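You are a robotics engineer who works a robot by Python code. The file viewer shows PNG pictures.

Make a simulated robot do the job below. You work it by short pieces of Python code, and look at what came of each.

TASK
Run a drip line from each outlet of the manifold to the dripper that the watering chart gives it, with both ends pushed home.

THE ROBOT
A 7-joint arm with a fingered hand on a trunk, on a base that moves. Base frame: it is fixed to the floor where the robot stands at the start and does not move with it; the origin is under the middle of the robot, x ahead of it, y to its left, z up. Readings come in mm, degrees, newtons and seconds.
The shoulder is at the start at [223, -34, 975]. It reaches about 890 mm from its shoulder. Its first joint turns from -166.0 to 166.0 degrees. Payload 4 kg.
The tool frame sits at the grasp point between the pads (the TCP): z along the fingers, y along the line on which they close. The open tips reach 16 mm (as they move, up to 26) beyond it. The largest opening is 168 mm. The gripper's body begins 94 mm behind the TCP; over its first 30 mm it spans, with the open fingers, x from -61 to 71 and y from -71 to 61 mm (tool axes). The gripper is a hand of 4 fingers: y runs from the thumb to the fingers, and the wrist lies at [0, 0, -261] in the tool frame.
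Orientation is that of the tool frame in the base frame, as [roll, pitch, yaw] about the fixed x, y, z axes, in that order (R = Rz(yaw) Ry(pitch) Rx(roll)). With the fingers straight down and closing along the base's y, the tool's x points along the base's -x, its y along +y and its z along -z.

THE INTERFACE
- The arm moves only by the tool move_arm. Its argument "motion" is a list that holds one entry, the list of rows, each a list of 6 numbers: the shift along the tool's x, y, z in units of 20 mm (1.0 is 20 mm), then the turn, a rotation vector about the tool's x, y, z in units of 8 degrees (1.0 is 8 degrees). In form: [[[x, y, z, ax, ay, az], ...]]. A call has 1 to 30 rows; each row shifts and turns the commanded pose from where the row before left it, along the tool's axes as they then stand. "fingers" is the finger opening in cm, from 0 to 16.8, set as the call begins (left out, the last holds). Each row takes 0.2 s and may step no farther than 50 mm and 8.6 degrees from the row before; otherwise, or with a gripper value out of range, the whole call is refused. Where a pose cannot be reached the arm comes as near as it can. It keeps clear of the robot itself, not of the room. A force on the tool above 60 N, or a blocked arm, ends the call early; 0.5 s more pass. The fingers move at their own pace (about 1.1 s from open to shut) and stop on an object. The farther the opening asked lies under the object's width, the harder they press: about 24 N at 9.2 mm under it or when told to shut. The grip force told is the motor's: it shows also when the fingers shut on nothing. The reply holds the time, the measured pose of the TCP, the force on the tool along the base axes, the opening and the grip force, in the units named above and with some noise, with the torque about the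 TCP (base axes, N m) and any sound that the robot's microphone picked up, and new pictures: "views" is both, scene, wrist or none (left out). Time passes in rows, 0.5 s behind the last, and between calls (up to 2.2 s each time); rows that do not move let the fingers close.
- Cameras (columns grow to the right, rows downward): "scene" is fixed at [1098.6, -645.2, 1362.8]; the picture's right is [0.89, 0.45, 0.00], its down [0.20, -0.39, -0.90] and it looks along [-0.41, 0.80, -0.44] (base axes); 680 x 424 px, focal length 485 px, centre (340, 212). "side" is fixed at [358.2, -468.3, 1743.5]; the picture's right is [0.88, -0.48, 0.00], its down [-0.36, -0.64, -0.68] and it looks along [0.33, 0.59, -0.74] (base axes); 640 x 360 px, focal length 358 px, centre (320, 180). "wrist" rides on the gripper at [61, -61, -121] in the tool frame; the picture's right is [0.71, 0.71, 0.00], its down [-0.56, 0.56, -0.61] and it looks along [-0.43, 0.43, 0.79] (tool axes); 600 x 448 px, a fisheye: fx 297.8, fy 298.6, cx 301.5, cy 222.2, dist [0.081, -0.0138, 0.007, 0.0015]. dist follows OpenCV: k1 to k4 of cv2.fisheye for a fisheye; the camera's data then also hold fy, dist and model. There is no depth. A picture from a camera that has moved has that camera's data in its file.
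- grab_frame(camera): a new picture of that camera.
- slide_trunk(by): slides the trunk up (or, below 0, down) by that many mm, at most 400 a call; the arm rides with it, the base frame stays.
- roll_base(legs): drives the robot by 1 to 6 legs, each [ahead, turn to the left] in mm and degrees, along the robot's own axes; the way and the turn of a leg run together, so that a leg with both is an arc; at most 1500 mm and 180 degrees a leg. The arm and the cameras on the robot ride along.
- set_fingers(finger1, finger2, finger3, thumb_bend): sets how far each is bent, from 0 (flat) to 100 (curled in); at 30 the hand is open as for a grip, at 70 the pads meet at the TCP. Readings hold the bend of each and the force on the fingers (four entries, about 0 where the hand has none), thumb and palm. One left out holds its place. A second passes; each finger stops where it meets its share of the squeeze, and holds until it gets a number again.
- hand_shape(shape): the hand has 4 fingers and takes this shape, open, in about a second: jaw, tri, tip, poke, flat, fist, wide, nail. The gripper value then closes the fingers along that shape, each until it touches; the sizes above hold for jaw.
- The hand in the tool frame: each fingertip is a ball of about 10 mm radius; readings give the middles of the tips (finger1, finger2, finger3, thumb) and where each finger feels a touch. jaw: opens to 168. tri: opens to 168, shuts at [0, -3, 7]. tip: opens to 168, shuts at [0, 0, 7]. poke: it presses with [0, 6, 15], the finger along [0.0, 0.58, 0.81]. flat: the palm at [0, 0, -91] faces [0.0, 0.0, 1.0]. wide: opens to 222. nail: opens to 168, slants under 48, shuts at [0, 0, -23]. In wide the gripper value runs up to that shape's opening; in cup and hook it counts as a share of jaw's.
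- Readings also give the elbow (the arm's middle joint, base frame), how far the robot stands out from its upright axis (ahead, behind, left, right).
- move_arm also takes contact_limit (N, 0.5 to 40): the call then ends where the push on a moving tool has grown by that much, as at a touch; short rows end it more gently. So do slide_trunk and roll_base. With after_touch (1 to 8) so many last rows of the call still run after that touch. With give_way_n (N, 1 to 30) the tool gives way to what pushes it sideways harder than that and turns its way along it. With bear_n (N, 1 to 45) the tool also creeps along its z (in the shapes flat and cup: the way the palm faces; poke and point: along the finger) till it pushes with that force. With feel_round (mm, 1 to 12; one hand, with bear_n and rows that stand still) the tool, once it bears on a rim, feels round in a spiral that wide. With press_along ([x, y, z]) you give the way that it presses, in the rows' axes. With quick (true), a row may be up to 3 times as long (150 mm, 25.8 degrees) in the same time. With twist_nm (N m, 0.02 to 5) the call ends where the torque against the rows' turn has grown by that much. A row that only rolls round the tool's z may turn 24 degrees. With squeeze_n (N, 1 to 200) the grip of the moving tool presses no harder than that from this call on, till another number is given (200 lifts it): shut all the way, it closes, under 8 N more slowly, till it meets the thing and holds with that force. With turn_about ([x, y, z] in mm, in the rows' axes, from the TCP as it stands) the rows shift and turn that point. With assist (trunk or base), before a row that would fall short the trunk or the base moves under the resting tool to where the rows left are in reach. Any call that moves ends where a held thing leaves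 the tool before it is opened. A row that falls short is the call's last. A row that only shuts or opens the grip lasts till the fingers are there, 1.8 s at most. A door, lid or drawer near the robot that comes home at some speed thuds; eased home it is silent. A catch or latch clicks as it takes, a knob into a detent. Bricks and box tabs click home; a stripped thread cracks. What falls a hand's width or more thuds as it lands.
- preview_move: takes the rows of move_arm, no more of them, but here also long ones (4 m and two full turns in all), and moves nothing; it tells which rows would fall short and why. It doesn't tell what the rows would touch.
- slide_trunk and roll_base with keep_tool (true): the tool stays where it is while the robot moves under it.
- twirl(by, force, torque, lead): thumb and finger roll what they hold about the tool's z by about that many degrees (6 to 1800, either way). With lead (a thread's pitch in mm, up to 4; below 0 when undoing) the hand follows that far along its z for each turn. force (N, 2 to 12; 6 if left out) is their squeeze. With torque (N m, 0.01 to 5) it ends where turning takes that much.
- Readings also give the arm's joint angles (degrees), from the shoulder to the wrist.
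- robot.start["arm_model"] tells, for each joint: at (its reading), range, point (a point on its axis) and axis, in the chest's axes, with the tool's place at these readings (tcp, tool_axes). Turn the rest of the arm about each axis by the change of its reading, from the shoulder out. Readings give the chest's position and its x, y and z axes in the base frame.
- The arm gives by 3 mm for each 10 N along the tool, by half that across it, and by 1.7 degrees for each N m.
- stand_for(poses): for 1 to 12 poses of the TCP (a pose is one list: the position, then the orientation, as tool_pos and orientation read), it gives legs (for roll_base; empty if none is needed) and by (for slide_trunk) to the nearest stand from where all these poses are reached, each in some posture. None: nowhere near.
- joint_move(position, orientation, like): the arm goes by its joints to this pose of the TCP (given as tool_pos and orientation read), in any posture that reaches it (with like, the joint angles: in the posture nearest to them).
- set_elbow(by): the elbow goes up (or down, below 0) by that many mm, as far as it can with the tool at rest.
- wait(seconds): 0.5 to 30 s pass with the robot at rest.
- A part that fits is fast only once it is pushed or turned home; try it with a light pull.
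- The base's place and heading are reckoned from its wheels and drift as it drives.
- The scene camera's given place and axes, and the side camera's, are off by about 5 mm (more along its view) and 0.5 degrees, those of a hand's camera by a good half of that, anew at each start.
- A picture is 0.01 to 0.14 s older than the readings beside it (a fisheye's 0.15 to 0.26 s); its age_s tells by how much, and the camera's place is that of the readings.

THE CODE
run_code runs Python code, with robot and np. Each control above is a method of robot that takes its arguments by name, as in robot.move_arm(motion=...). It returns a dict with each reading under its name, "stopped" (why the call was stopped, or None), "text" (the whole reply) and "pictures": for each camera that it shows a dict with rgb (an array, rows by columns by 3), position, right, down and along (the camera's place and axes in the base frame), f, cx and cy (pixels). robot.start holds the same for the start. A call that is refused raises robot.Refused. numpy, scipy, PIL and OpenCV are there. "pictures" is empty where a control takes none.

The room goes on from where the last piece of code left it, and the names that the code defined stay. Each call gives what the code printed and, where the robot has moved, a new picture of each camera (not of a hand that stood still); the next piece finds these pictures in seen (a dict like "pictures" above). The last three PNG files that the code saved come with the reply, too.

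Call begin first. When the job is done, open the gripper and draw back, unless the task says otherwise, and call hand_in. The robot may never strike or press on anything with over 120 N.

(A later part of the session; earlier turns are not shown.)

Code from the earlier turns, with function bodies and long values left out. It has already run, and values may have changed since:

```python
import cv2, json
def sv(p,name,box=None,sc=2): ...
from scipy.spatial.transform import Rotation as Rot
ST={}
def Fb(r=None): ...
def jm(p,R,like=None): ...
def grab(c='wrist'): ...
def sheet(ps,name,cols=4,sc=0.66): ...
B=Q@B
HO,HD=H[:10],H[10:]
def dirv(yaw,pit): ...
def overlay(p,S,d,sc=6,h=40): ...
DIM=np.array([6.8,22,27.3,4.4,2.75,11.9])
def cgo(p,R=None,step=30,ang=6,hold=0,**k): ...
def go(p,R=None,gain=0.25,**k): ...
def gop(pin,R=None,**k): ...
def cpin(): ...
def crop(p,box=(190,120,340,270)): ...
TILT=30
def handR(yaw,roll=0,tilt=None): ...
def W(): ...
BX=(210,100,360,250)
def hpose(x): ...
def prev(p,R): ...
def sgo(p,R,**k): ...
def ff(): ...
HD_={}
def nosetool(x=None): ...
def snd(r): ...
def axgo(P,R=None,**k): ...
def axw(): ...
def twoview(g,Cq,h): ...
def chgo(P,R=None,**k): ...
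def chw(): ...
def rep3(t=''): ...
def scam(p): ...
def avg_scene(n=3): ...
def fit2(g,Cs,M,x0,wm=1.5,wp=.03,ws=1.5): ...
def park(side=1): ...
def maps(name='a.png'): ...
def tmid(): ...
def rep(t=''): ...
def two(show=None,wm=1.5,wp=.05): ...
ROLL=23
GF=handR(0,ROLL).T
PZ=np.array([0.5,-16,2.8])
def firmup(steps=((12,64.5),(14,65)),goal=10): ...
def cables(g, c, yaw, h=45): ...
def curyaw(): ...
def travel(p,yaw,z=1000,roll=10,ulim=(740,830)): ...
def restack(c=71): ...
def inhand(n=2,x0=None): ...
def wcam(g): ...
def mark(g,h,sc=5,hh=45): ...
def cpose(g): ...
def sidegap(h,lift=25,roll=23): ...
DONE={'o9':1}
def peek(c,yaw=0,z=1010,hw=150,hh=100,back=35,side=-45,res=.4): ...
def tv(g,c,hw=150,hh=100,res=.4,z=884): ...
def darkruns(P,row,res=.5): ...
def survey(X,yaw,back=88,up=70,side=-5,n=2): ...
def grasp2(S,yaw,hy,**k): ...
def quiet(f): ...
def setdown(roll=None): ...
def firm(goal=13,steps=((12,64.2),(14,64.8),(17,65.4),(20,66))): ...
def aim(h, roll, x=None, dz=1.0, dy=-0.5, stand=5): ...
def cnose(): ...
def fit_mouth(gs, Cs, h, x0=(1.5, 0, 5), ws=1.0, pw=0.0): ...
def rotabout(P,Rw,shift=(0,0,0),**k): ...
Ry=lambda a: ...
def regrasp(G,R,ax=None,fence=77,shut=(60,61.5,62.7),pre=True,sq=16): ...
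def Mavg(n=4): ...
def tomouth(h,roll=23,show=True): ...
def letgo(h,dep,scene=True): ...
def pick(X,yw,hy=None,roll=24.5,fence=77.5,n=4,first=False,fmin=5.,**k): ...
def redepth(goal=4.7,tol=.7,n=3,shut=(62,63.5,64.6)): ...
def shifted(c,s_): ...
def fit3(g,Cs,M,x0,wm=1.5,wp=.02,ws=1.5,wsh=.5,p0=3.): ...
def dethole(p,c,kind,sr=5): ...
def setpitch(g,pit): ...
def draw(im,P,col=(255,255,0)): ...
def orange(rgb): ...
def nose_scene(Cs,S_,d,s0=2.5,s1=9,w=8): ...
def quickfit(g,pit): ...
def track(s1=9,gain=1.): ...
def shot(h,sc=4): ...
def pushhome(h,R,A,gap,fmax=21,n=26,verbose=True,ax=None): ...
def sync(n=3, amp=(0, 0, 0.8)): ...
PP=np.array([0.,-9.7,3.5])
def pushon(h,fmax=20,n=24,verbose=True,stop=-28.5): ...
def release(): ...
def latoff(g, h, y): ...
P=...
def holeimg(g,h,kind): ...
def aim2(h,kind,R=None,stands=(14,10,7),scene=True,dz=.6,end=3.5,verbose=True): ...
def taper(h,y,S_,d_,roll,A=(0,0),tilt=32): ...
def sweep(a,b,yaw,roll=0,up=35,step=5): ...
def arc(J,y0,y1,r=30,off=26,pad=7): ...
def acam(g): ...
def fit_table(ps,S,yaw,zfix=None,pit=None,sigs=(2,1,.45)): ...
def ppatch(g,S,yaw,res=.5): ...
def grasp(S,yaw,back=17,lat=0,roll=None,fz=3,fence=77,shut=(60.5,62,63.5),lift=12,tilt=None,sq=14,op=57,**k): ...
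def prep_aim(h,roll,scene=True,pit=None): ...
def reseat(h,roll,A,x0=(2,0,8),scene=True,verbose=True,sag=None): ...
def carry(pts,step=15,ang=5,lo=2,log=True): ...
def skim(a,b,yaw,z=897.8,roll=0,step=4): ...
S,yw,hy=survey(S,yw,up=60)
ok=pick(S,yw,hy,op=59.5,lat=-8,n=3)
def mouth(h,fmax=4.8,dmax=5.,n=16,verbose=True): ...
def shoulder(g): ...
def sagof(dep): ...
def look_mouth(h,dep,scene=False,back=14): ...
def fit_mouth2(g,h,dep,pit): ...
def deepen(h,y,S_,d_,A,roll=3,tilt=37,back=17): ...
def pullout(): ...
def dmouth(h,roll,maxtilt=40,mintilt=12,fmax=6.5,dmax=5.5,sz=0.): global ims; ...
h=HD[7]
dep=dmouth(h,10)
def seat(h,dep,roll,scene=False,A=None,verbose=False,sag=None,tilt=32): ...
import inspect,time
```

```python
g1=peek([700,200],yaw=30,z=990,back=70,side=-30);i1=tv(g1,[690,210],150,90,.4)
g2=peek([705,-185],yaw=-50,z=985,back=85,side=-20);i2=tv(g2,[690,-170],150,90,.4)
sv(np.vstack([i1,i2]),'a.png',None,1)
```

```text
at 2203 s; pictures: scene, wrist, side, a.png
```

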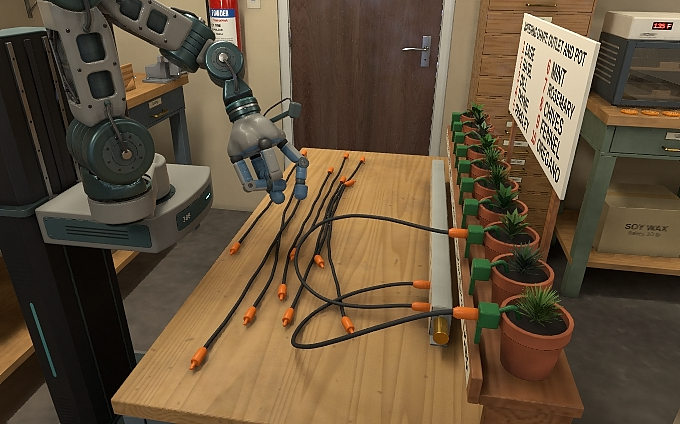

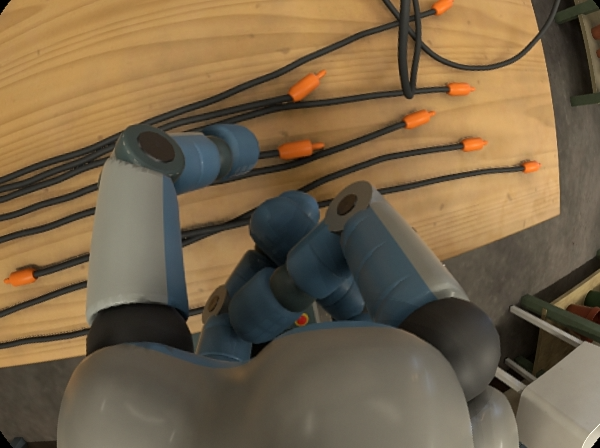

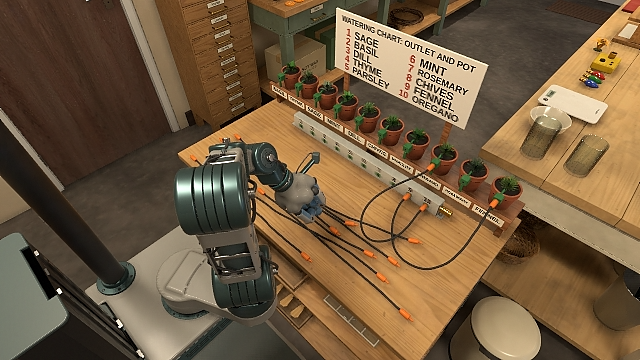

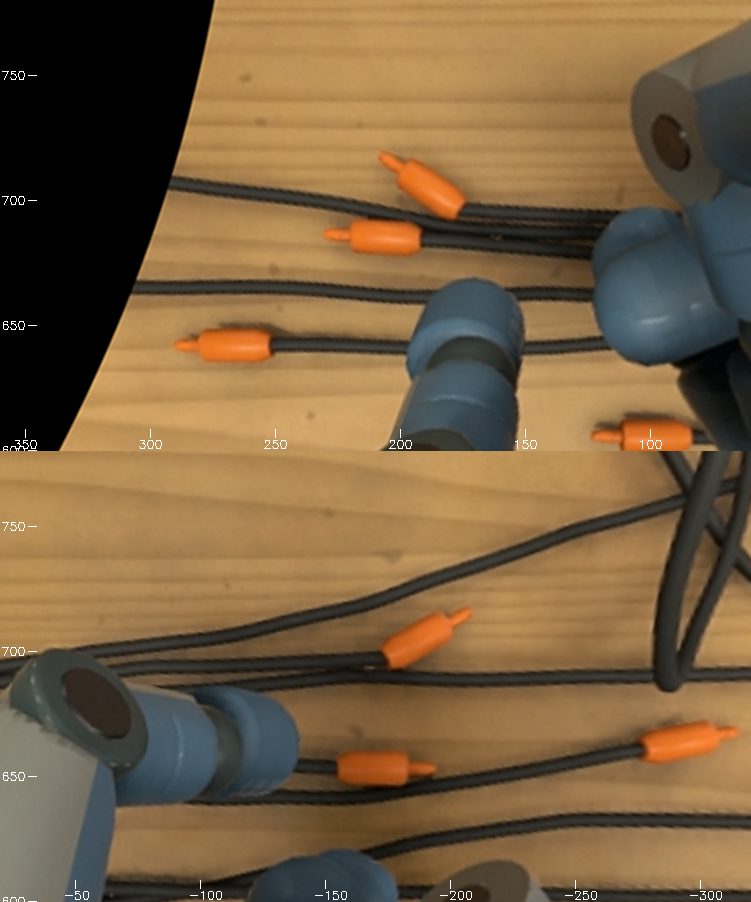

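```python
travel(np.array([690,-190]),-75,z=960,roll=0)
print(ST['r']['bend'],W())
sweep([705,-226],[[677,-221],[672,-190],[672,-118]],-75)
sweep([718,-229],[[745,-215],[748,-165],[742,-203],[712,-205]],-75)
g2=peek([705,-185],yaw=-60,z=975,back=85,side=-15);i2=tv(g2,[690,-170],150,90,.4)
sv(i2,'a.png',None,1)
```

```text
[100.0, 86.0, 76.0, 56.0] [[ 673.1 -191.7  966.6]
 [ 712.5 -185.   956.3]]
thumb z 892.9 891.5
thumb z 892.8 893.0
STOPPED stopped in row 11: the held thing left the tool; the commanded pose is now the measured one
STOPPED stopped in row 7: the held thing left the tool; the commanded pose is now the measured one
at 2232 s; pictures: scene, wrist, side, a.png
```

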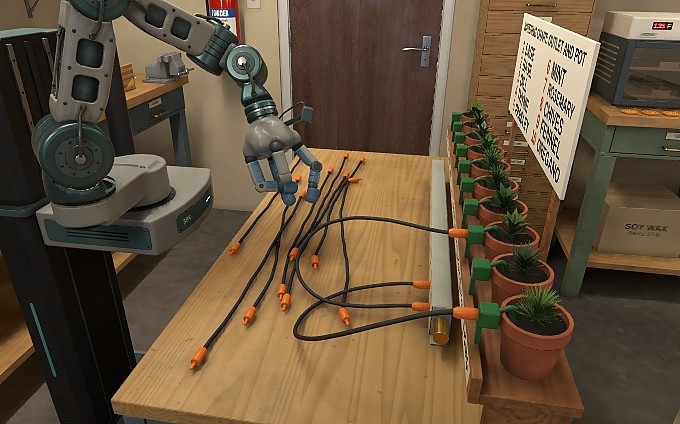

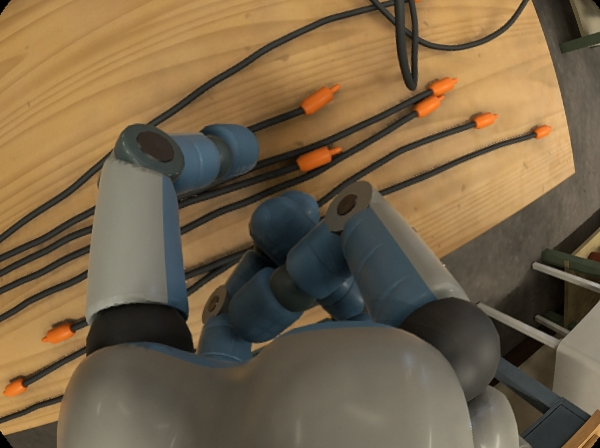

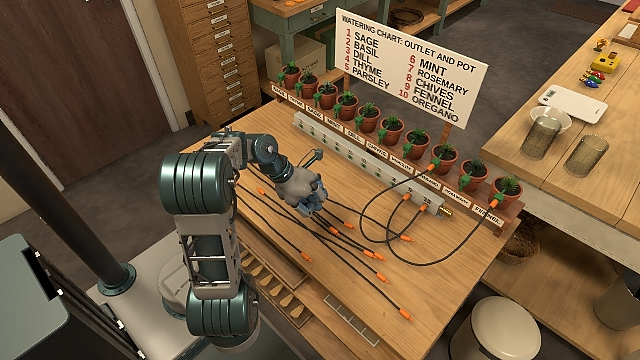

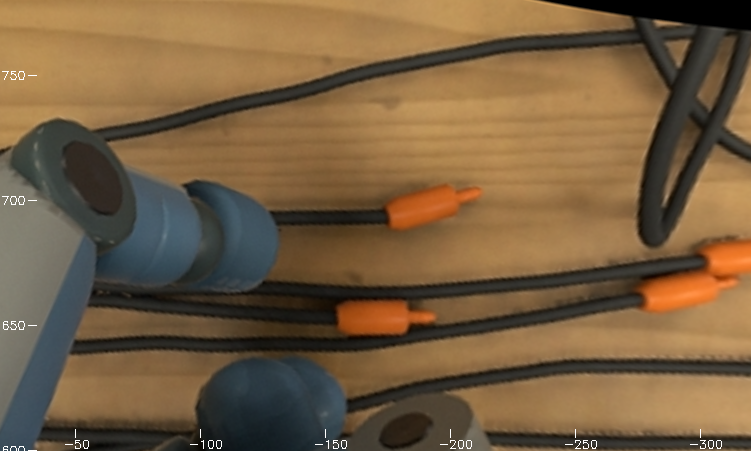

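```python
S,yw,hy=survey([700,-201],-75,up=60);P=ST['P'].copy()
hy=min(hy,yw-3) if hy==yw else hy
ok=pick(S,yw,hy,op=57,lat=0,n=2);print(ok)
if ok: inhand(1)
sheet_=[P,crop(grab(),BX)]
sv(P,'a.png',None,1)
```

```text
Traceback (most recent call last):
  File "code166", line 1, in <module>
    S,yw,hy=survey([700,-201],-75,up=60);P=ST['P'].copy()
            ~~~~~~^^^^^^^^^^^^^^^^^^^^^^
  File "code92", line 13, in survey
    sgo(X-back*d+side*l+[0,0,up],handR(yaw,ROLL));wait(.5);g=grab()
    ~~~^^^^^^^^^^^^^^^^^^^^^^^^^^^^^^^^^^^^^^^^^^
  File "code43", line 8, in sgo
    if not t.startswith('every row'): raise Exception('reach: '+t)
                                      ^^^^^^^^^^^^^^^^^^^^^^^^^^^^
Exception: reach: would fall short: row 1, 2 (row 1: joint 2, 7 at its end (1 is at the shoulder); short by 7.0 mm and 4.0 degrees; another posture of the arm reaches the last pose; with assist the robot looks for a place from which the rows are in reach)
at 2232 s; pictures: scene, wrist, side
```

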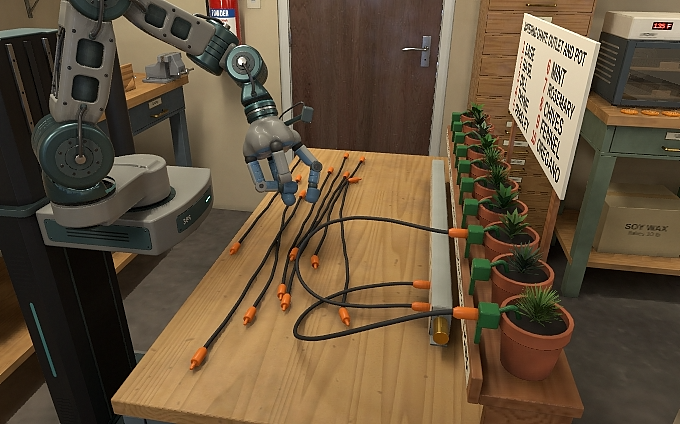

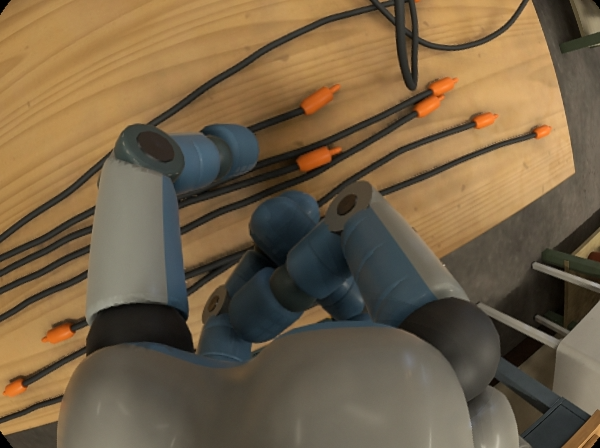

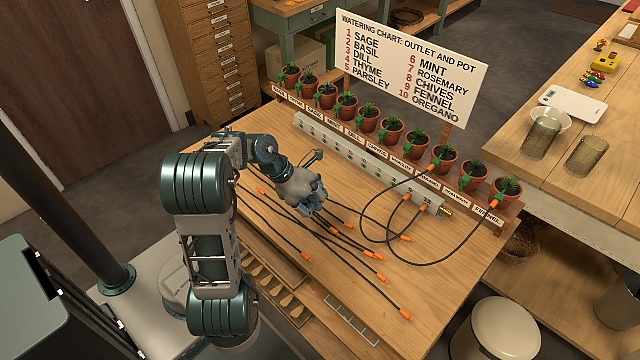

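```python
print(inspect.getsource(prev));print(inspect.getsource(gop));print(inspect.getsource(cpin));print(ROLL,TILT,ST['r']['joint angles'],[ (j['range']) for j in robot.start['arm_model']['joints']] if 'joints' in robot.start['arm_model'] else robot.start['arm_model'])
print(ST['r']['text'] if 'text' in ST['r'] else ST['r'].keys())
for p,y,ro in [([696,-185,886],-78,24.5),([696,-185,915],-78,24.5),([692,-172,931],-75,ROLL),([696,-185,886],-70,24.5)]:
    print(p,y,prev(p,handR(y,ro))[:200])
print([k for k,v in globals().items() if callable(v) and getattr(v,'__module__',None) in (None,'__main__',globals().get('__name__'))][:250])
```

```text
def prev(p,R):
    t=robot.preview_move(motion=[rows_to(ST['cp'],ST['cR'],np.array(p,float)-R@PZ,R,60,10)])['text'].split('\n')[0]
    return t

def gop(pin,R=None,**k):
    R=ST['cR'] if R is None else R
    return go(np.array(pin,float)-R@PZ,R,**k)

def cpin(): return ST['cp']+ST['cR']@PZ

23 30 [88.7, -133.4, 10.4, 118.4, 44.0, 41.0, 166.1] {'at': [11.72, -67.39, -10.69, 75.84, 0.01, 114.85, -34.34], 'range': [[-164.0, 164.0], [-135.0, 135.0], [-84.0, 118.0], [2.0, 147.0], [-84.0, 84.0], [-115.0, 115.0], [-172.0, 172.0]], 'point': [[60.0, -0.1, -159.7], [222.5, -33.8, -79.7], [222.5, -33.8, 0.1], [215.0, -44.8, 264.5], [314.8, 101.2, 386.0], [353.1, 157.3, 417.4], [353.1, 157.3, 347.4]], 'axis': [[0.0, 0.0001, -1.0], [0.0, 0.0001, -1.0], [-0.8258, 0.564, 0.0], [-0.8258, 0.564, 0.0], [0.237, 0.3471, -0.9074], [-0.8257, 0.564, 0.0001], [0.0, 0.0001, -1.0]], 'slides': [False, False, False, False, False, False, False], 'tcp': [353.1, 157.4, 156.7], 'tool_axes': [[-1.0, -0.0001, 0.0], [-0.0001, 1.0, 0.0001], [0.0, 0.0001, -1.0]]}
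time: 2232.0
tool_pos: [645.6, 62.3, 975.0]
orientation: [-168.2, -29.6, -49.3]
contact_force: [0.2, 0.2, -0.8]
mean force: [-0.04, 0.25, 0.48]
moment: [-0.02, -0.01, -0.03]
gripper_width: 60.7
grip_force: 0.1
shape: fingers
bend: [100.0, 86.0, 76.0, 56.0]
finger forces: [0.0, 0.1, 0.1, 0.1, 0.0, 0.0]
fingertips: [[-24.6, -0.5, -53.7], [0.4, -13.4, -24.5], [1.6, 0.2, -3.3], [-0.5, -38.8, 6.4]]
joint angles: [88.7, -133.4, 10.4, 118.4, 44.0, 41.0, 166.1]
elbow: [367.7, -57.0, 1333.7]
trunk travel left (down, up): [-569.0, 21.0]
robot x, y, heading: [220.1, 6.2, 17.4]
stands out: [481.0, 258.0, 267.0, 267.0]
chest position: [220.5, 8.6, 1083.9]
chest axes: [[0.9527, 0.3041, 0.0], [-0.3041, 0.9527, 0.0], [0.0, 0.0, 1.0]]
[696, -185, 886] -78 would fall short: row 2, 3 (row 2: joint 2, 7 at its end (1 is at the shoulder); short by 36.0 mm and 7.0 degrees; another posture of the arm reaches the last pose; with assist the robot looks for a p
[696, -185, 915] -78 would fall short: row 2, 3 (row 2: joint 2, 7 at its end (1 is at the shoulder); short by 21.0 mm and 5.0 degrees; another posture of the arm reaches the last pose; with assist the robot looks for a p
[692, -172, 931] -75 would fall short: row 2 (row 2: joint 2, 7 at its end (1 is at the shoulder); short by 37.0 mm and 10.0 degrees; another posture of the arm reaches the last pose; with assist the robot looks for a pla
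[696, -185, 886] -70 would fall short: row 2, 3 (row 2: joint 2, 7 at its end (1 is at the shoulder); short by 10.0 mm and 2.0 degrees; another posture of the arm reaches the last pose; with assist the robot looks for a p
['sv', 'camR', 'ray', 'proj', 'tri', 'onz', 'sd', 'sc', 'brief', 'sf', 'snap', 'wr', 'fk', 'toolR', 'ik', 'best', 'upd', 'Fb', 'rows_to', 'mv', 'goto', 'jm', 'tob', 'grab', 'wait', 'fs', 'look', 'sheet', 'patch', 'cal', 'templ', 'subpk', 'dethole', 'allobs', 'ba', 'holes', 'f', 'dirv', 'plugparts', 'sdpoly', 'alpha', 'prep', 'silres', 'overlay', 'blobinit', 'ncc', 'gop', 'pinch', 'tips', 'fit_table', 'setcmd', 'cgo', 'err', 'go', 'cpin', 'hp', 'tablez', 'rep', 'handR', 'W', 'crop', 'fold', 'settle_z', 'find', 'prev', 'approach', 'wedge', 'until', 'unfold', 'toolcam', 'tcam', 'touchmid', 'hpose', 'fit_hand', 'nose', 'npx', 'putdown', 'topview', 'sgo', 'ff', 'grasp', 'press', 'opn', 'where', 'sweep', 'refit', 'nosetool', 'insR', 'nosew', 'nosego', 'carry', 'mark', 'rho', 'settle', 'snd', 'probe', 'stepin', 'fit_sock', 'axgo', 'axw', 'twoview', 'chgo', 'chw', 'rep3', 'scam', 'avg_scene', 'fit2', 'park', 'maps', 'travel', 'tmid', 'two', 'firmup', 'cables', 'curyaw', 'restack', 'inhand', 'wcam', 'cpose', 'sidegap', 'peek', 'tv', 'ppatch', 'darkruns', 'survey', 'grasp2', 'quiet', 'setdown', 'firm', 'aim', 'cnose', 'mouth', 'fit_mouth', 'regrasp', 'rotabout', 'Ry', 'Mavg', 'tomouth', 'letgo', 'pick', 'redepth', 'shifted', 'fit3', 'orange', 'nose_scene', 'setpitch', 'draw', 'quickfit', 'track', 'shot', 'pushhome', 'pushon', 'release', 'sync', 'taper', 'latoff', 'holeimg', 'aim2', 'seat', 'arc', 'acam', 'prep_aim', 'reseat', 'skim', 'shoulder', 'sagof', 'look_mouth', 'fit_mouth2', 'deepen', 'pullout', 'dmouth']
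at 2232 s; pictures: scene, wrist, side
```

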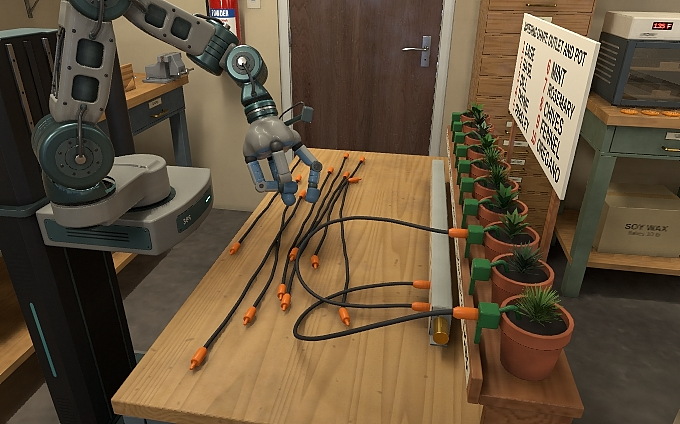

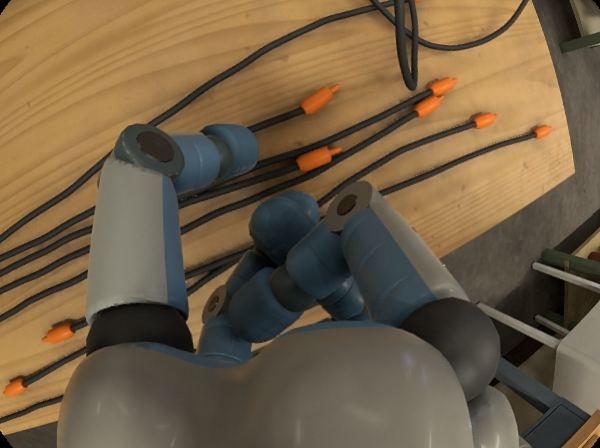

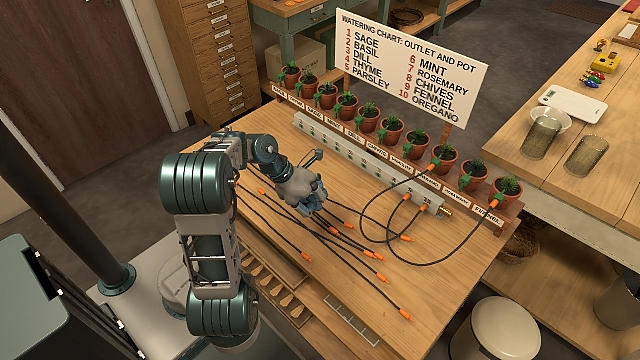

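```python
AM_=robot.start['arm_model'];JP=np.array(AM_['point']);JA=np.array(AM_['axis']);JA/=np.linalg.norm(JA,axis=1)[:,None];J0=np.array(AM_['at']);JR=np.array(AM_['range'])
KK=[np.array([[0,-a[2],a[1]],[a[2],0,-a[0]],[-a[1],a[0],0]]) for a in JA];K2=[k@k for k in KK]
def fk2(q):
    R=np.eye(3);t=np.zeros(3);P=np.zeros((7,3));A=np.zeros((7,3));th=np.radians(q-J0)
    for i in range(7):
        P[i]=R@JP[i]+t;A[i]=R@JA[i];Ri=np.eye(3)+np.sin(th[i])*KK[i]+(1-np.cos(th[i]))*K2[i];t=t+R@(JP[i]-Ri@JP[i]);R=R@Ri
    return R@np.array(AM_['tcp'])+t,R@np.array(AM_['tool_axes']).T,P,A
def tochest(p,R):
    C=B@np.array(ST['r']['chest axes']).T;c=B@np.array(ST['r']['chest position']);return C.T@(p-c),C.T@R
def ik1(p,R,q,it=25):
    q=np.array(q,float)
    for k in range(it):
        pp,Rr,P,A=fk2(q);M=R@Rr.T;w=cv2.Rodrigues(M)[0].ravel();e=np.r_[p-pp,200*w]
        if np.linalg.norm(e)<.3: break
        J=np.vstack([np.cross(A,pp-P).T,200*A.T])[:,1:];dq=J.T@np.linalg.solve(J@J.T+25*np.eye(6),e);dq*=min(1,.5/(np.abs(dq).max()+1e-9));q[1:]+=np.degrees(dq)
    return q,np.linalg.norm(e)
def sols(pin,R,j1s=range(-150,151,10)):
    p,Rc=tochest(np.array(pin,float)-R@PZ,R);out=[];Wc=p-Rc[:,2]*261
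    for j1 in j1s:
        q=np.array([j1,0,10,100,0,60,0.]);_,_,P,A=fk2(q);f=np.cross(A[2],[0,0,1]);d=Wc-P[1];q[1]=-np.degrees(np.arctan2(f[0]*d[1]-f[1]*d[0],f[:2]@d[:2]))
        _,Rr,_,_=fk2(q);M=Rr.T@Rc;q[6]=np.degrees(np.arctan2(M[1,0]-M[0,1],M[0,0]+M[1,1]))
        q,e=ik1(p,Rc,q);q[6]=(q[6]+180)%360-180
        if e<1: out.append((np.min(np.minimum(q-JR[:,0],JR[:,1]-q)),q))
    return out
pp,Rr,_,_=fk2(np.array(ST['r']['joint angles']));print(pp,tochest(ST['p'],ST['R'])[0])
for m,q in sols([696,-185,886],handR(-78,24.5)): print(round(m),np.round(q))
```

```text
[ 420.5  -78.5 -108.8] [ 421.3  -78.1 -108.9]
-26 [-150.  161.   44.   87.   20.   14.  153.]
-20 [-140.  155.   43.   90.   17.   12.  151.]
-14 [-130.  149.   40.   94.   15.   10.  149.]
-8 [-120.  143.   37.   99.   13.    7.  147.]
-1 [-110.  136.   34.  105.   10.    4.  145.]
5 [-100.  130.   31.  111.    8.    1.  143.]
12 [-90. 123.  28. 117.   6.  -2. 141.]
19 [-80. 116.  24. 124.   5.  -5. 139.]
17 [-70. 108.  20. 130.   3.  -8. 137.]
10 [-60.  99.  16. 137.   2. -11. 136.]
3 [-50.  90.  12. 144.   2. -14. 135.]
-4 [-40.  79.   8. 151.   3. -16. 136.]
-10 [-30.  66.   3. 157.   5. -18. 140.]
-15 [-20.  49.  -1. 162.  10. -19. 147.]
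-20 [-10.  26.  -3. 167.  17. -17. 160.]
-23 [  0.  -2.  -4. 170.  27. -13. 178.]
-23 [  10.  -29.   -2.  170.   33.   -7. -167.]
-21 [  20.  -51.    0.  168.   36.   -0. -157.]
-17 [  30.  -68.    4.  164.   38.    4. -152.]
-11 [  40.  -81.    7.  158.   38.    8. -151.]
-5 [  50.  -92.   11.  152.   39.   10. -152.]
2 [  60. -101.   15.  145.   39.   12. -155.]
9 [  70. -109.   19.  138.   39.   14. -158.]
10 [  80. -117.   23.  131.   39.   15. -162.]
6 [  90. -124.   26.  124.   39.   16. -166.]
1 [ 100. -131.   30.  117.   38.   17. -171.]
-3 [ 110. -137.   33.  110.   38.   18. -175.]
-9 [ 120. -144.   37.  104.   37.   18. -179.]
-15 [ 130. -150.   39.   98.   36.   19.  177.]
-21 [ 140. -156.   42.   93.   34.   20.  173.]
-27 [ 150. -162.   44.   89.   33.   20.  169.]
at 2232 s; pictures: none, as the robot has not moved
```

```python
def fam(pin,R):
    s=sols(pin,R,range(-120,121,10));a=[x for x in s if x[1][1]<0];b=[x for x in s if x[1][1]>=0]
    f=lambda L:max(L,key=lambda x:x[0]) if L else (-99,np.zeros(7))
    return f(a),f(b)
def row(name,pin,R):
    a,b=fam(pin,R);print(name,'R:%d'%a[0],np.round(a[1]).astype(int),' L:%d'%b[0],np.round(b[1]).astype(int))
t0=time.time()
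for u in (540,620,700,770):
    for v in (-350,-180,0): row(f'right {u} {v}',[u,v,886],handR(-88,24.5))
for u in (540,640,740):
    for v in (400,200,0): row(f'left {u} {v}',[u,v,886],handR(90,24.5))
for i in (0,3,6,7): row(f'o{i+1}',HO[i]+[-25,0,0],handR(0,15))
for j in (0,2,6,8):
    for ro in (-10,0,15): row(f'd{j+1} {ro}',HD[j]+[-25,0,0],handR(0,ro,32))
print(time.time()-t0)
```

```text
right 540 -350 R:-4 [ 110 -117   10  151   32   -2 -172]  L:6 [-30 126  15 140 -25  -5  94]
right 540 -180 R:-9 [  70 -143    8  157   37   34 -118]  L:0 [-90 136  10 147   5 -15 140]
right 540 0 R:8 [  30 -126   18  138   32   54 -100]  L:3 [-120  101   16  143   36    7 -164]
right 620 -350 R:0 [  90  -99   13  146   33    1 -172]  L:16 [-40 113  20 130 -12  -7 115]
right 620 -180 R:5 [  80 -129   19  138   42   25 -142]  L:12 [-90 122  19 133  13  -8 151]
right 620 0 R:16 [  40 -119   25  127   42   47 -123]  L:2 [ -90   77   15  144   34    3 -169]
right 700 -350 R:0 [ 120 -121   37  103   31   14  172]  L:28 [-50 106  30 113  -2  -1 130]
right 700 -180 R:18 [  70 -111   24  129   42   23 -152]  L:17 [-70  98  21 129  15  -5 154]
right 700 0 R:29 [  40 -106   31  117   47   42 -138]  L:2 [ -70   56   18  139   35    6 -169]
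right 770 -350 R:6 [ 120 -121   50   78   33   24  165]  L:35 [-50  97  37 100   4   5 137]
right 770 -180 R:14 [  50  -83   25  128   41   20 -158]  L:16 [-90 110  40  96  20  11 156]
right 770 0 R:26 [  20  -75   29  121   45   34 -145]  L:10 [ -40   15   19  137   38   12 -162]
left 540 400 R:43 [ 10 -61  40  97 -40  24  82]  L:36 [-70  53  34 111 -47  37  54]
left 540 200 R:38 [ 60 -94  39 101 -46  31  69]  L:33 [-80  96  32 114 -45  57  25]
left 540 0 R:34 [ 80 -84  33 113 -48  45  43]  L:31 [-60 103  32 110 -26  73 -13]
left 640 400 R:35 [-10 -24  45  89 -48  34  74]  L:34 [-30   4  42  95 -49  37  67]
left 640 200 R:36 [ 20 -39  35 110 -47  36  56]  L:34 [-50  61  36 108 -49  55  34]
left 640 0 R:34 [ 50 -47  36 108 -50  50  40]  L:41 [-40  76  39 100 -42  73   9]
left 740 400 R:-99 [0 0 0 0 0 0 0]  L:-99 [0 0 0 0 0 0 0]
left 740 200 R:26 [  0  -7  47  87 -58  50  59]  L:26 [-10   7  46  89 -58  52  55]
left 740 0 R:24 [ 20  -7  46  90 -59  61  44]  L:26 [ 10   7  45  92 -58  63  39]
o1 R:41 [ 20 -60  33  99  10  16 130]  L:57 [-80  77  41  86 -12  22 105]
o4 R:52 [ 60 -83  36  95   0  16 118]  L:49 [-60  82  34  98 -25  21  87]
o7 R:57 [ 80 -78  40  88 -14  21 102]  L:49 [-30  73  35  98 -34  27  74]
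o8 R:60 [ 80 -69  40  87 -19  23  97]  L:46 [-20  68  38  94 -37  31  72]
d1 -10 R:-99 [0 0 0 0 0 0 0]  L:-99 [0 0 0 0 0 0 0]
d1 0 R:42 [-40  -4  50  45  40  55  96]  L:40 [-50  10  51  43  38  55  94]
d1 15 R:49 [  0 -49  47  52  23  47 123]  L:53 [-60  33  40  64   4  41 119]
d3 -10 R:51 [-30  -2  24  87  32  40  93]  L:58 [-70  53  38  66  26  45  82]
d3 0 R:58 [  0 -37  24  87  25  40 107]  L:69 [-70  60  34  71   8  43  94]
d3 15 R:50 [ 10 -41  20  94   6  30 121]  L:63 [-70  71  33  75 -16  38 108]
d7 -10 R:62 [ 60 -66  26  85  16  37  81]  L:62 [-40  72  29  79 -11  39  65]
d7 0 R:64 [ 70 -70  31  76   1  41  90]  L:59 [-30  67  28  80 -25  42  75]
d7 15 R:60 [ 70 -59  33  75 -23  39 104]  L:49 [ 20  10  19  98 -33  35  91]
d9 -10 R:71 [ 60 -38  31  76  -4  40  70]  L:66 [ 10  32  29  79 -18  39  61]
d9 0 R:63 [ 60 -31  36  68 -21  45  81]  L:56 [ 30  11  31  76 -28  44  75]
d9 15 R:30 [ 50  -8  48  50 -54  51 105]  L:27 [ 40   6  48  52 -56  51 103]
3.8474526405334473
at 2232 s; pictures: none, as the robot has not moved
```

```python
def fam(pin,R):
    s=[(min(m,172-(q[6]+360 if q[6]<-60 else q[6])),q) for m,q in sols(pin,R,range(-130,131,10))];a=[x for x in s if x[1][1]<0];b=[x for x in s if x[1][1]>=0]
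    f=lambda L:max(L,key=lambda x:x[0]) if L else (-99,np.zeros(7))
    return f(a),f(b)
for u in (540,600,660,720,780):
    o=[]
    for v in (150,50,-50,-150,-250,-350):
        r_=[None,None]
        for y in range(-110,-29,10):
            ab=fam([u,v,886],handR(y,24.5))
            for k in (0,1):
                if r_[k] is None and ab[k][0]>3: r_[k]=y
            if None not in r_: break
        o.append(f'{v}:R{r_[0]}/L{r_[1]}')
    print(u,*o)
```

```text
540 150:RNone/LNone 50:RNone/LNone -50:RNone/LNone -150:RNone/LNone -250:RNone/L-110 -350:R-80/L-110
600 150:RNone/L-40 50:RNone/L-60 -50:RNone/L-70 -150:R-30/L-90 -250:R-60/L-110 -350:R-80/L-110
660 150:RNone/L-50 50:RNone/L-60 -50:R-30/L-80 -150:R-40/L-90 -250:R-60/L-110 -350:R-80/L-110
720 150:RNone/L-60 50:R-30/L-70 -50:R-40/L-110 -150:R-50/L-110 -250:R-70/L-110 -350:R-90/L-110
780 150:R-30/L-80 50:R-40/L-90 -50:R-40/L-110 -150:R-60/L-110 -250:R-80/L-110 -350:R-110/L-110
at 2232 s; pictures: none, as the robot has not moved
```

```python
def toL(j1=None):
    pin=cpin();R=ST['cR'];s=[x for x in sols(pin,R,range(-110,60,10)) if x[1][1]>25]
    m,q=max(s,key=lambda x:x[0]) if j1 is None else min(s,key=lambda x:abs(x[1][0]-j1))
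    print('like',np.round(q),round(m));r=jm(ST['cp'],R,like=q);print(r['stopped'],r['joint angles'],ST['p']-ST['cp'])
travel(np.array([740,100]),10,z=1100,roll=15);print(ST['r']['joint angles'])
toL()
```

```text
[58.9, -95.6, 1.0, 102.2, 2.8, 43.4, 119.0]
like [-60.  90.  -5. 110. -47.  48.  98.] 37
None [-52.4, 82.2, -10.0, 115.0, -46.2, 47.9, 97.6] [-0.4 -0.3 -0.1]
at 2242 s; pictures: scene, wrist, side
```

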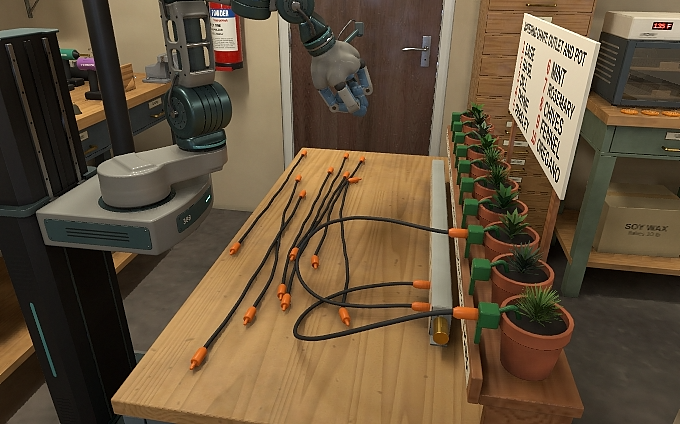

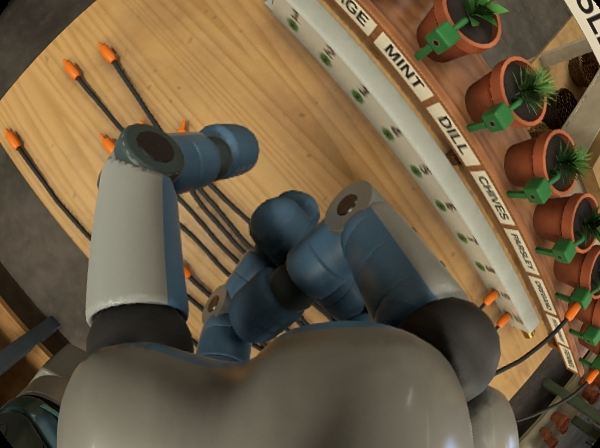

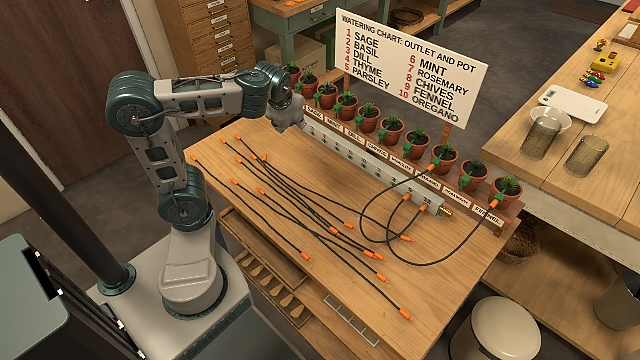

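```python
travel(np.array([690,-130]),-70,z=1010,roll=15);print(ST['r']['joint angles'])
S,yw,hy=survey([700,-201],-75,up=60);P=ST['P'].copy()
hy=yw-3 if hy==yw else hy
ok=pick(S,yw,hy,op=57,lat=0,n=2);print(ok,ST['r']['joint angles'])
if ok: inhand(1)
sv(P,'a.png',None,1)
```

```text
[-57.4, 84.3, -11.0, 133.5, 11.9, 25.3, 130.1]
survey [ 700.2 -199.6  886.3] -74.8 0.11 cable {33: np.float64(2.5), 43: np.float64(4.8), 53: np.float64(7.5), 63: np.float64(10.0), 73: np.float64(13.0)} hand yaw -74.8
down 3.2 (2.0, 0.0) [889.6 895.3] shut 3.1 (4.2, 2.9) [890.2 890.9] up (7.4, 6.4) [77.0, 62.0]
   hold [  1.2  -5.9  -1.2  -0.2 -19.2   6.1] (7.4, 6.4)
True [-61.4, 100.6, 15.4, 136.7, 2.7, -10.1, 136.0]
in hand [ 2.  12.5  2.5 -1.1 -0.3 16.4] 0.13 M [  0.5 -12.5   3.2] nose [30.3 11.9  2.4] ff (7.4, 6.5)
at 2263 s; pictures: scene, wrist, side, a.png
```

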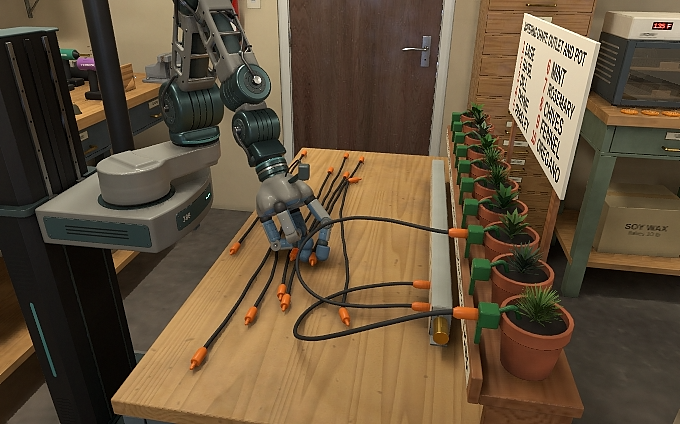

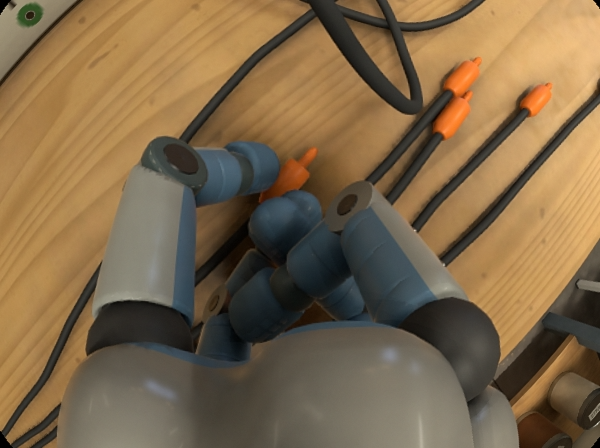

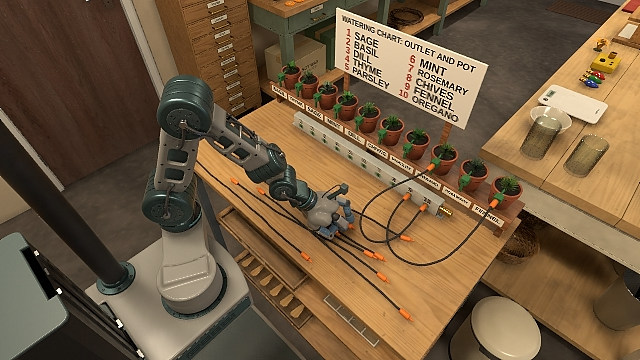

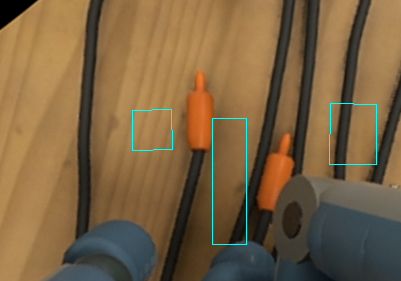

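```python
def omouth(h,roll,dz=.3,verbose=False):
    R=prep_aim(h,roll,scene=False,pit=0);HD_['x'][2]-=1.5;aim2(h,'o',R,scene=False,dz=dz,verbose=verbose);dep=mouth(h);A=(cnose()-h)[1:];print('  E',ST['E'],'A',A);return dep,A
ims=[];h=HO[6];roll=20
carry([([700,-175,915],-74,24),([745,-150,922],-50,22),([800,-135,918],-22,20),([856,h[1],908],0,roll)],log=False)
print(ff(),tmid())
dep,A=omouth(h,roll,verbose=True)
sv(ST['ims'][0],'a.png',None,1)
```

```text
(7.0, 6.3) [  1.  -11.6   4. ]
  x [ 2.5 12.2  1.8 -3.8  0.  16.4] tilt 28.4
   aim 14 match -1 hole-nose [13.9  1.8] H-h [ 0.9  1.1 -1.1] x [ 2.5 12.2  0.3 -5.   0.  16.5] dir [-1.2  0.6] (6.3, 5.8)
   aim 10 match 0.94 hole-nose [ 9.3 -0. ] H-h [ 0.6  0.9 -0.5] x [ 2.5 12.3  0.3 -5.6  0.  16.7] dir [-1.8  0.7] (6.6, 5.7)
   aim 7 match 0.92 hole-nose [6.2 0.4] H-h [0.4 1.  0. ] x [ 2.5 12.3  0.3 -5.7  0.  16.7] dir [-1.9  0.7] (6.4, 5.9)
  mouth -0.5/0.0 -0.0/1.3 0.8/1.7 1.6/2.3 2.1/2.9 1.4/5.2 1.6/5.9 | lat [ 0.3 -1.5] slip 0.8 F [-5.9  0.2 -0.5] (7.3, 6.5)
  E [-0.4 -1.  -0. ] A [ 0.3 -1.5]
at 2282 s; pictures: scene, wrist, side, a.png
```

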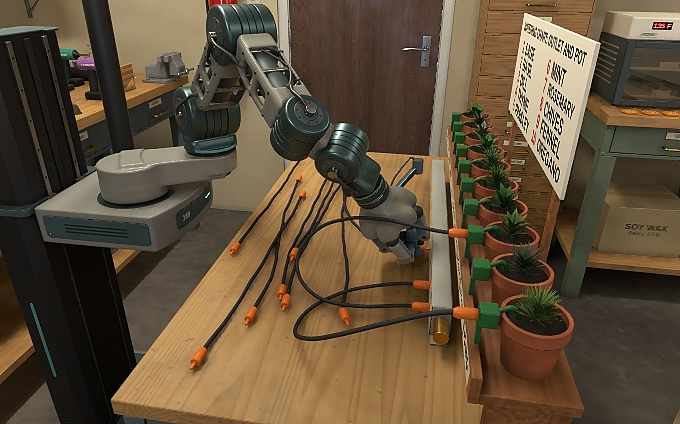

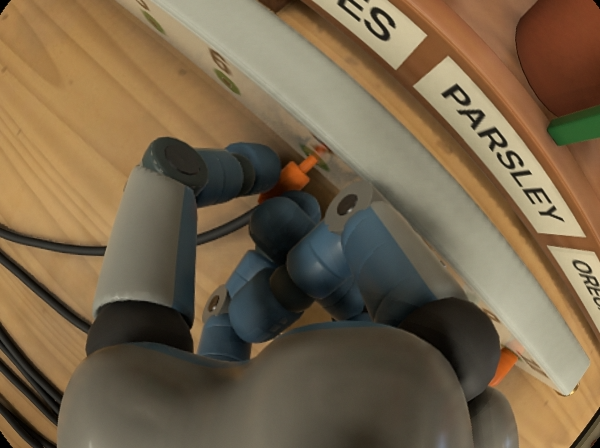

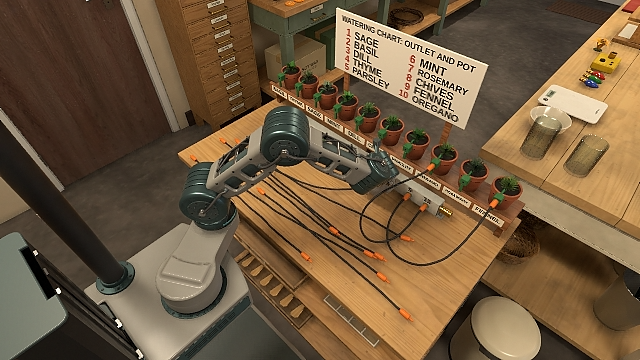

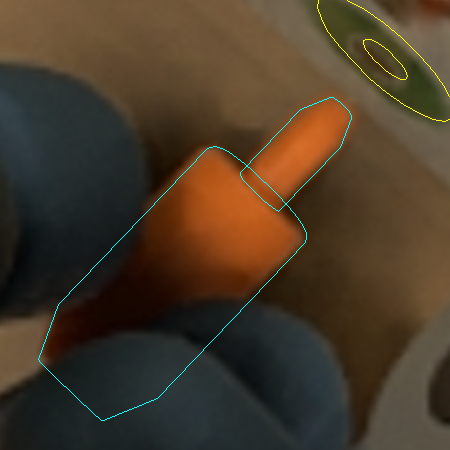

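```python
print(DIM,GF,PP,PZ)
x_=HD_['x'].copy();g=grab();Cs=avg_scene(3);S_,d=hpose(HD_['x']);Sw=g['tp']+g['tR']@S_;dw=g['tR']@d
print(Sw-h,dw,[round(nose_scene(Cs,Sw,dw,s0=a,s1=b,w=11),1) for a,b in((-8,-2),(2,8))],Fb(),tmid())
ST['tr']=(g,Cs,g['tp'],g['tR']);sv(shot(h),'a.png',None,1)
```

```text
[ 6.8 22.  27.3  4.4  2.8 11.9] [[ 0.9 -0.2  0.5]
 [ 0.  -0.9 -0.4]
 [ 0.5  0.3 -0.8]] [ 0.  -9.7  3.5] [  0.5 -16.    2.8]
[-8.   0.4 -0.7] [ 1. -0.  0.] [np.float64(2.7), np.float64(-0.1)] [-5.9  0.2 -0.5] [  0.8 -11.6   5.2]
at 2282 s; pictures: a.png
```

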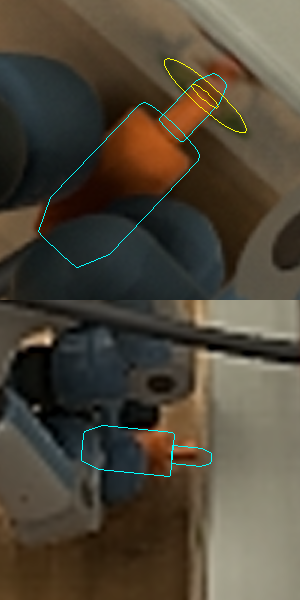

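```python
def rock(h,f=5.5,seq=((3,0),(-3,0),(0,3),(0,-2),(4,0),(-4,0),(0,0)),goal=4.):
    R0=ST['cR'].copy();x5=HD_['x'][5];log=[];best=(0,0)
    for pi,ya in seq:
        nt=nosetool()[0];c=ST['cp']+ST['cR']@nt;F=Fb();R=Rot.from_euler('yz',[-pi,ya],degrees=True).as_matrix()@R0
        c=c+np.r_[np.clip((f+F[0])*.4,-1,1.2),np.clip(F[1:]*.3,-.5,.5)*(np.abs(F[1:])>.6)]
        r=cgo(c-R@nt,R,step=3,ang=3,hold=3);F=Fb();slip=x5-shoulder(grab());dep=cnose()[0]-h[0]+F[0]*.4-slip
        print('   rock',pi,ya,'dep',round(dep,1),'slip',round(slip,1),F,ff(),tmid())
        if dep>goal or r['stopped'] or min(ff())<2.5 or slip>3.5: break
    return dep
dep=rock(h)
g=grab();ST['tr']=(g,grab('scene'),g['tp'],g['tR']);sv(shot(h),'a.png',None,1)
```

```text
rock 3 0 dep 1.3 slip 1.3 [-4.9  0.6  0.2] (6.9, 6.6) [  1.1 -11.8   4.4]
   rock -3 0 dep 0.7 slip 1.8 [-5.8  0.6 -0.5] (7.6, 6.5) [  1.6 -12.2   5.2]
   rock 0 3 dep 2.8 slip 0.4 [-3.9  0.9  0.3] (6.5, 6.9) [  1.1 -11.8   5.3]
   rock 0 -2 dep 1.7 slip 1.6 [-5.1 -0.8  0.1] (8.0, 6.5) [  1.2 -11.1   4.3]
   rock 4 0 dep 1.3 slip 3.0 [-3.1  0.2  0.5] (6.4, 5.4) [  1.8 -10.8   5.4]
   rock -4 0 dep 2.0 slip 3.5 [-2.4 -0.4 -0.7] (8.8, 7.0) [  1.9 -11.1   4.9]
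at 2289 s; pictures: scene, wrist, side, a.png
```

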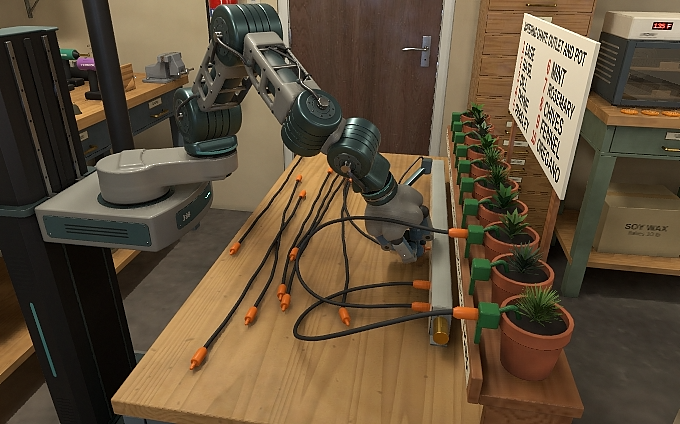

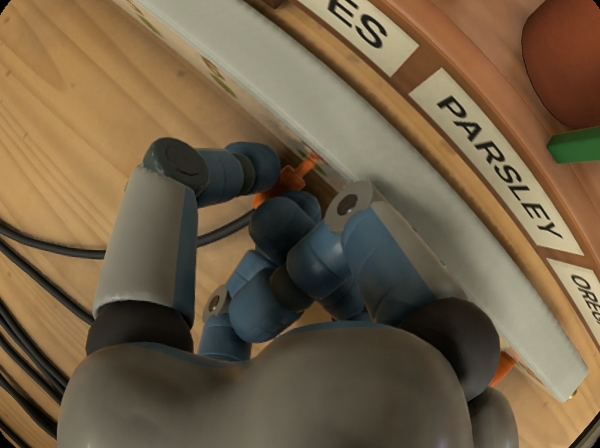

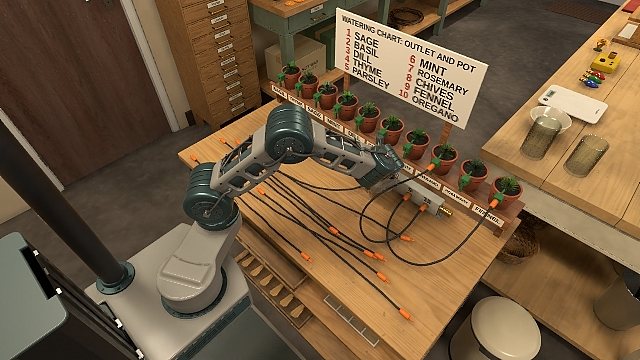

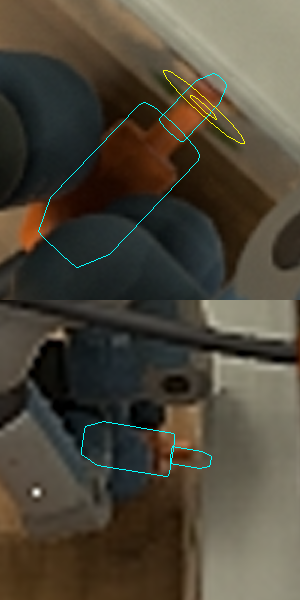

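```python
cgo(ST['cp']+[-4,0,0],hold=1);print(Fb(),ff());cgo(ST['cp']+[-16,0,0],Ry(-4)@ST['cR'] if 0 else ST['cR'],step=5,hold=2);print(Fb(),ff(),ST['r']['touch'][2:])
M=Mavg(3);print(M);HD_['M']=(M[:3]+M[3:])/2;HD_['x'][[0,2]]=(GF.T@HD_['M'])[[0,2]];HD_['x'][5]=13;g=grab();quickfit(g,0);print(HD_['x'],(ST['cR']@nosetool()[1]))
Cs=avg_scene(3);S_,d=hpose(HD_['x']);Sw=g['tp']+g['tR']@S_;dw=g['tR']@d
print(Sw-h,dw,[round(nose_scene(Cs,Sw,dw,s0=a,s1=b,w=11),1) for a,b in((-5,-2),(2,5),(6,9))])
ST['tr']=(g,Cs,g['tp'],g['tR']);c=scam(Cs)
i1=shot(h);i2=overlay(c,HO[8],dirv(0,0),6,25);i3=overlay(c,HO[9],dirv(0,0),6,25)
sv(np.hstack([i1,np.vstack([i2,i3])]),'a.png',None,1)
```

```text
[-0.3  0.2  0.5] (3.3, 2.7)
[ 0.2  0.1 -0.1] (6.5, 5.3) [[3.2, -5.2, 4.0], [0.1, -17.3, 6.7]]
[  2.9  -4.3   4.3  -0.1 -18.    6.8]
[ 4.  12.6  0.6 -5.5  0.  11.6] [ 1.  -0.  -0.1]
[-28.1   1.5  -2. ] [ 1.  -0.  -0.1] [np.float64(3.9), np.float64(1.9), np.float64(2.9)]
at 2293 s; pictures: scene, wrist, side, a.png
```

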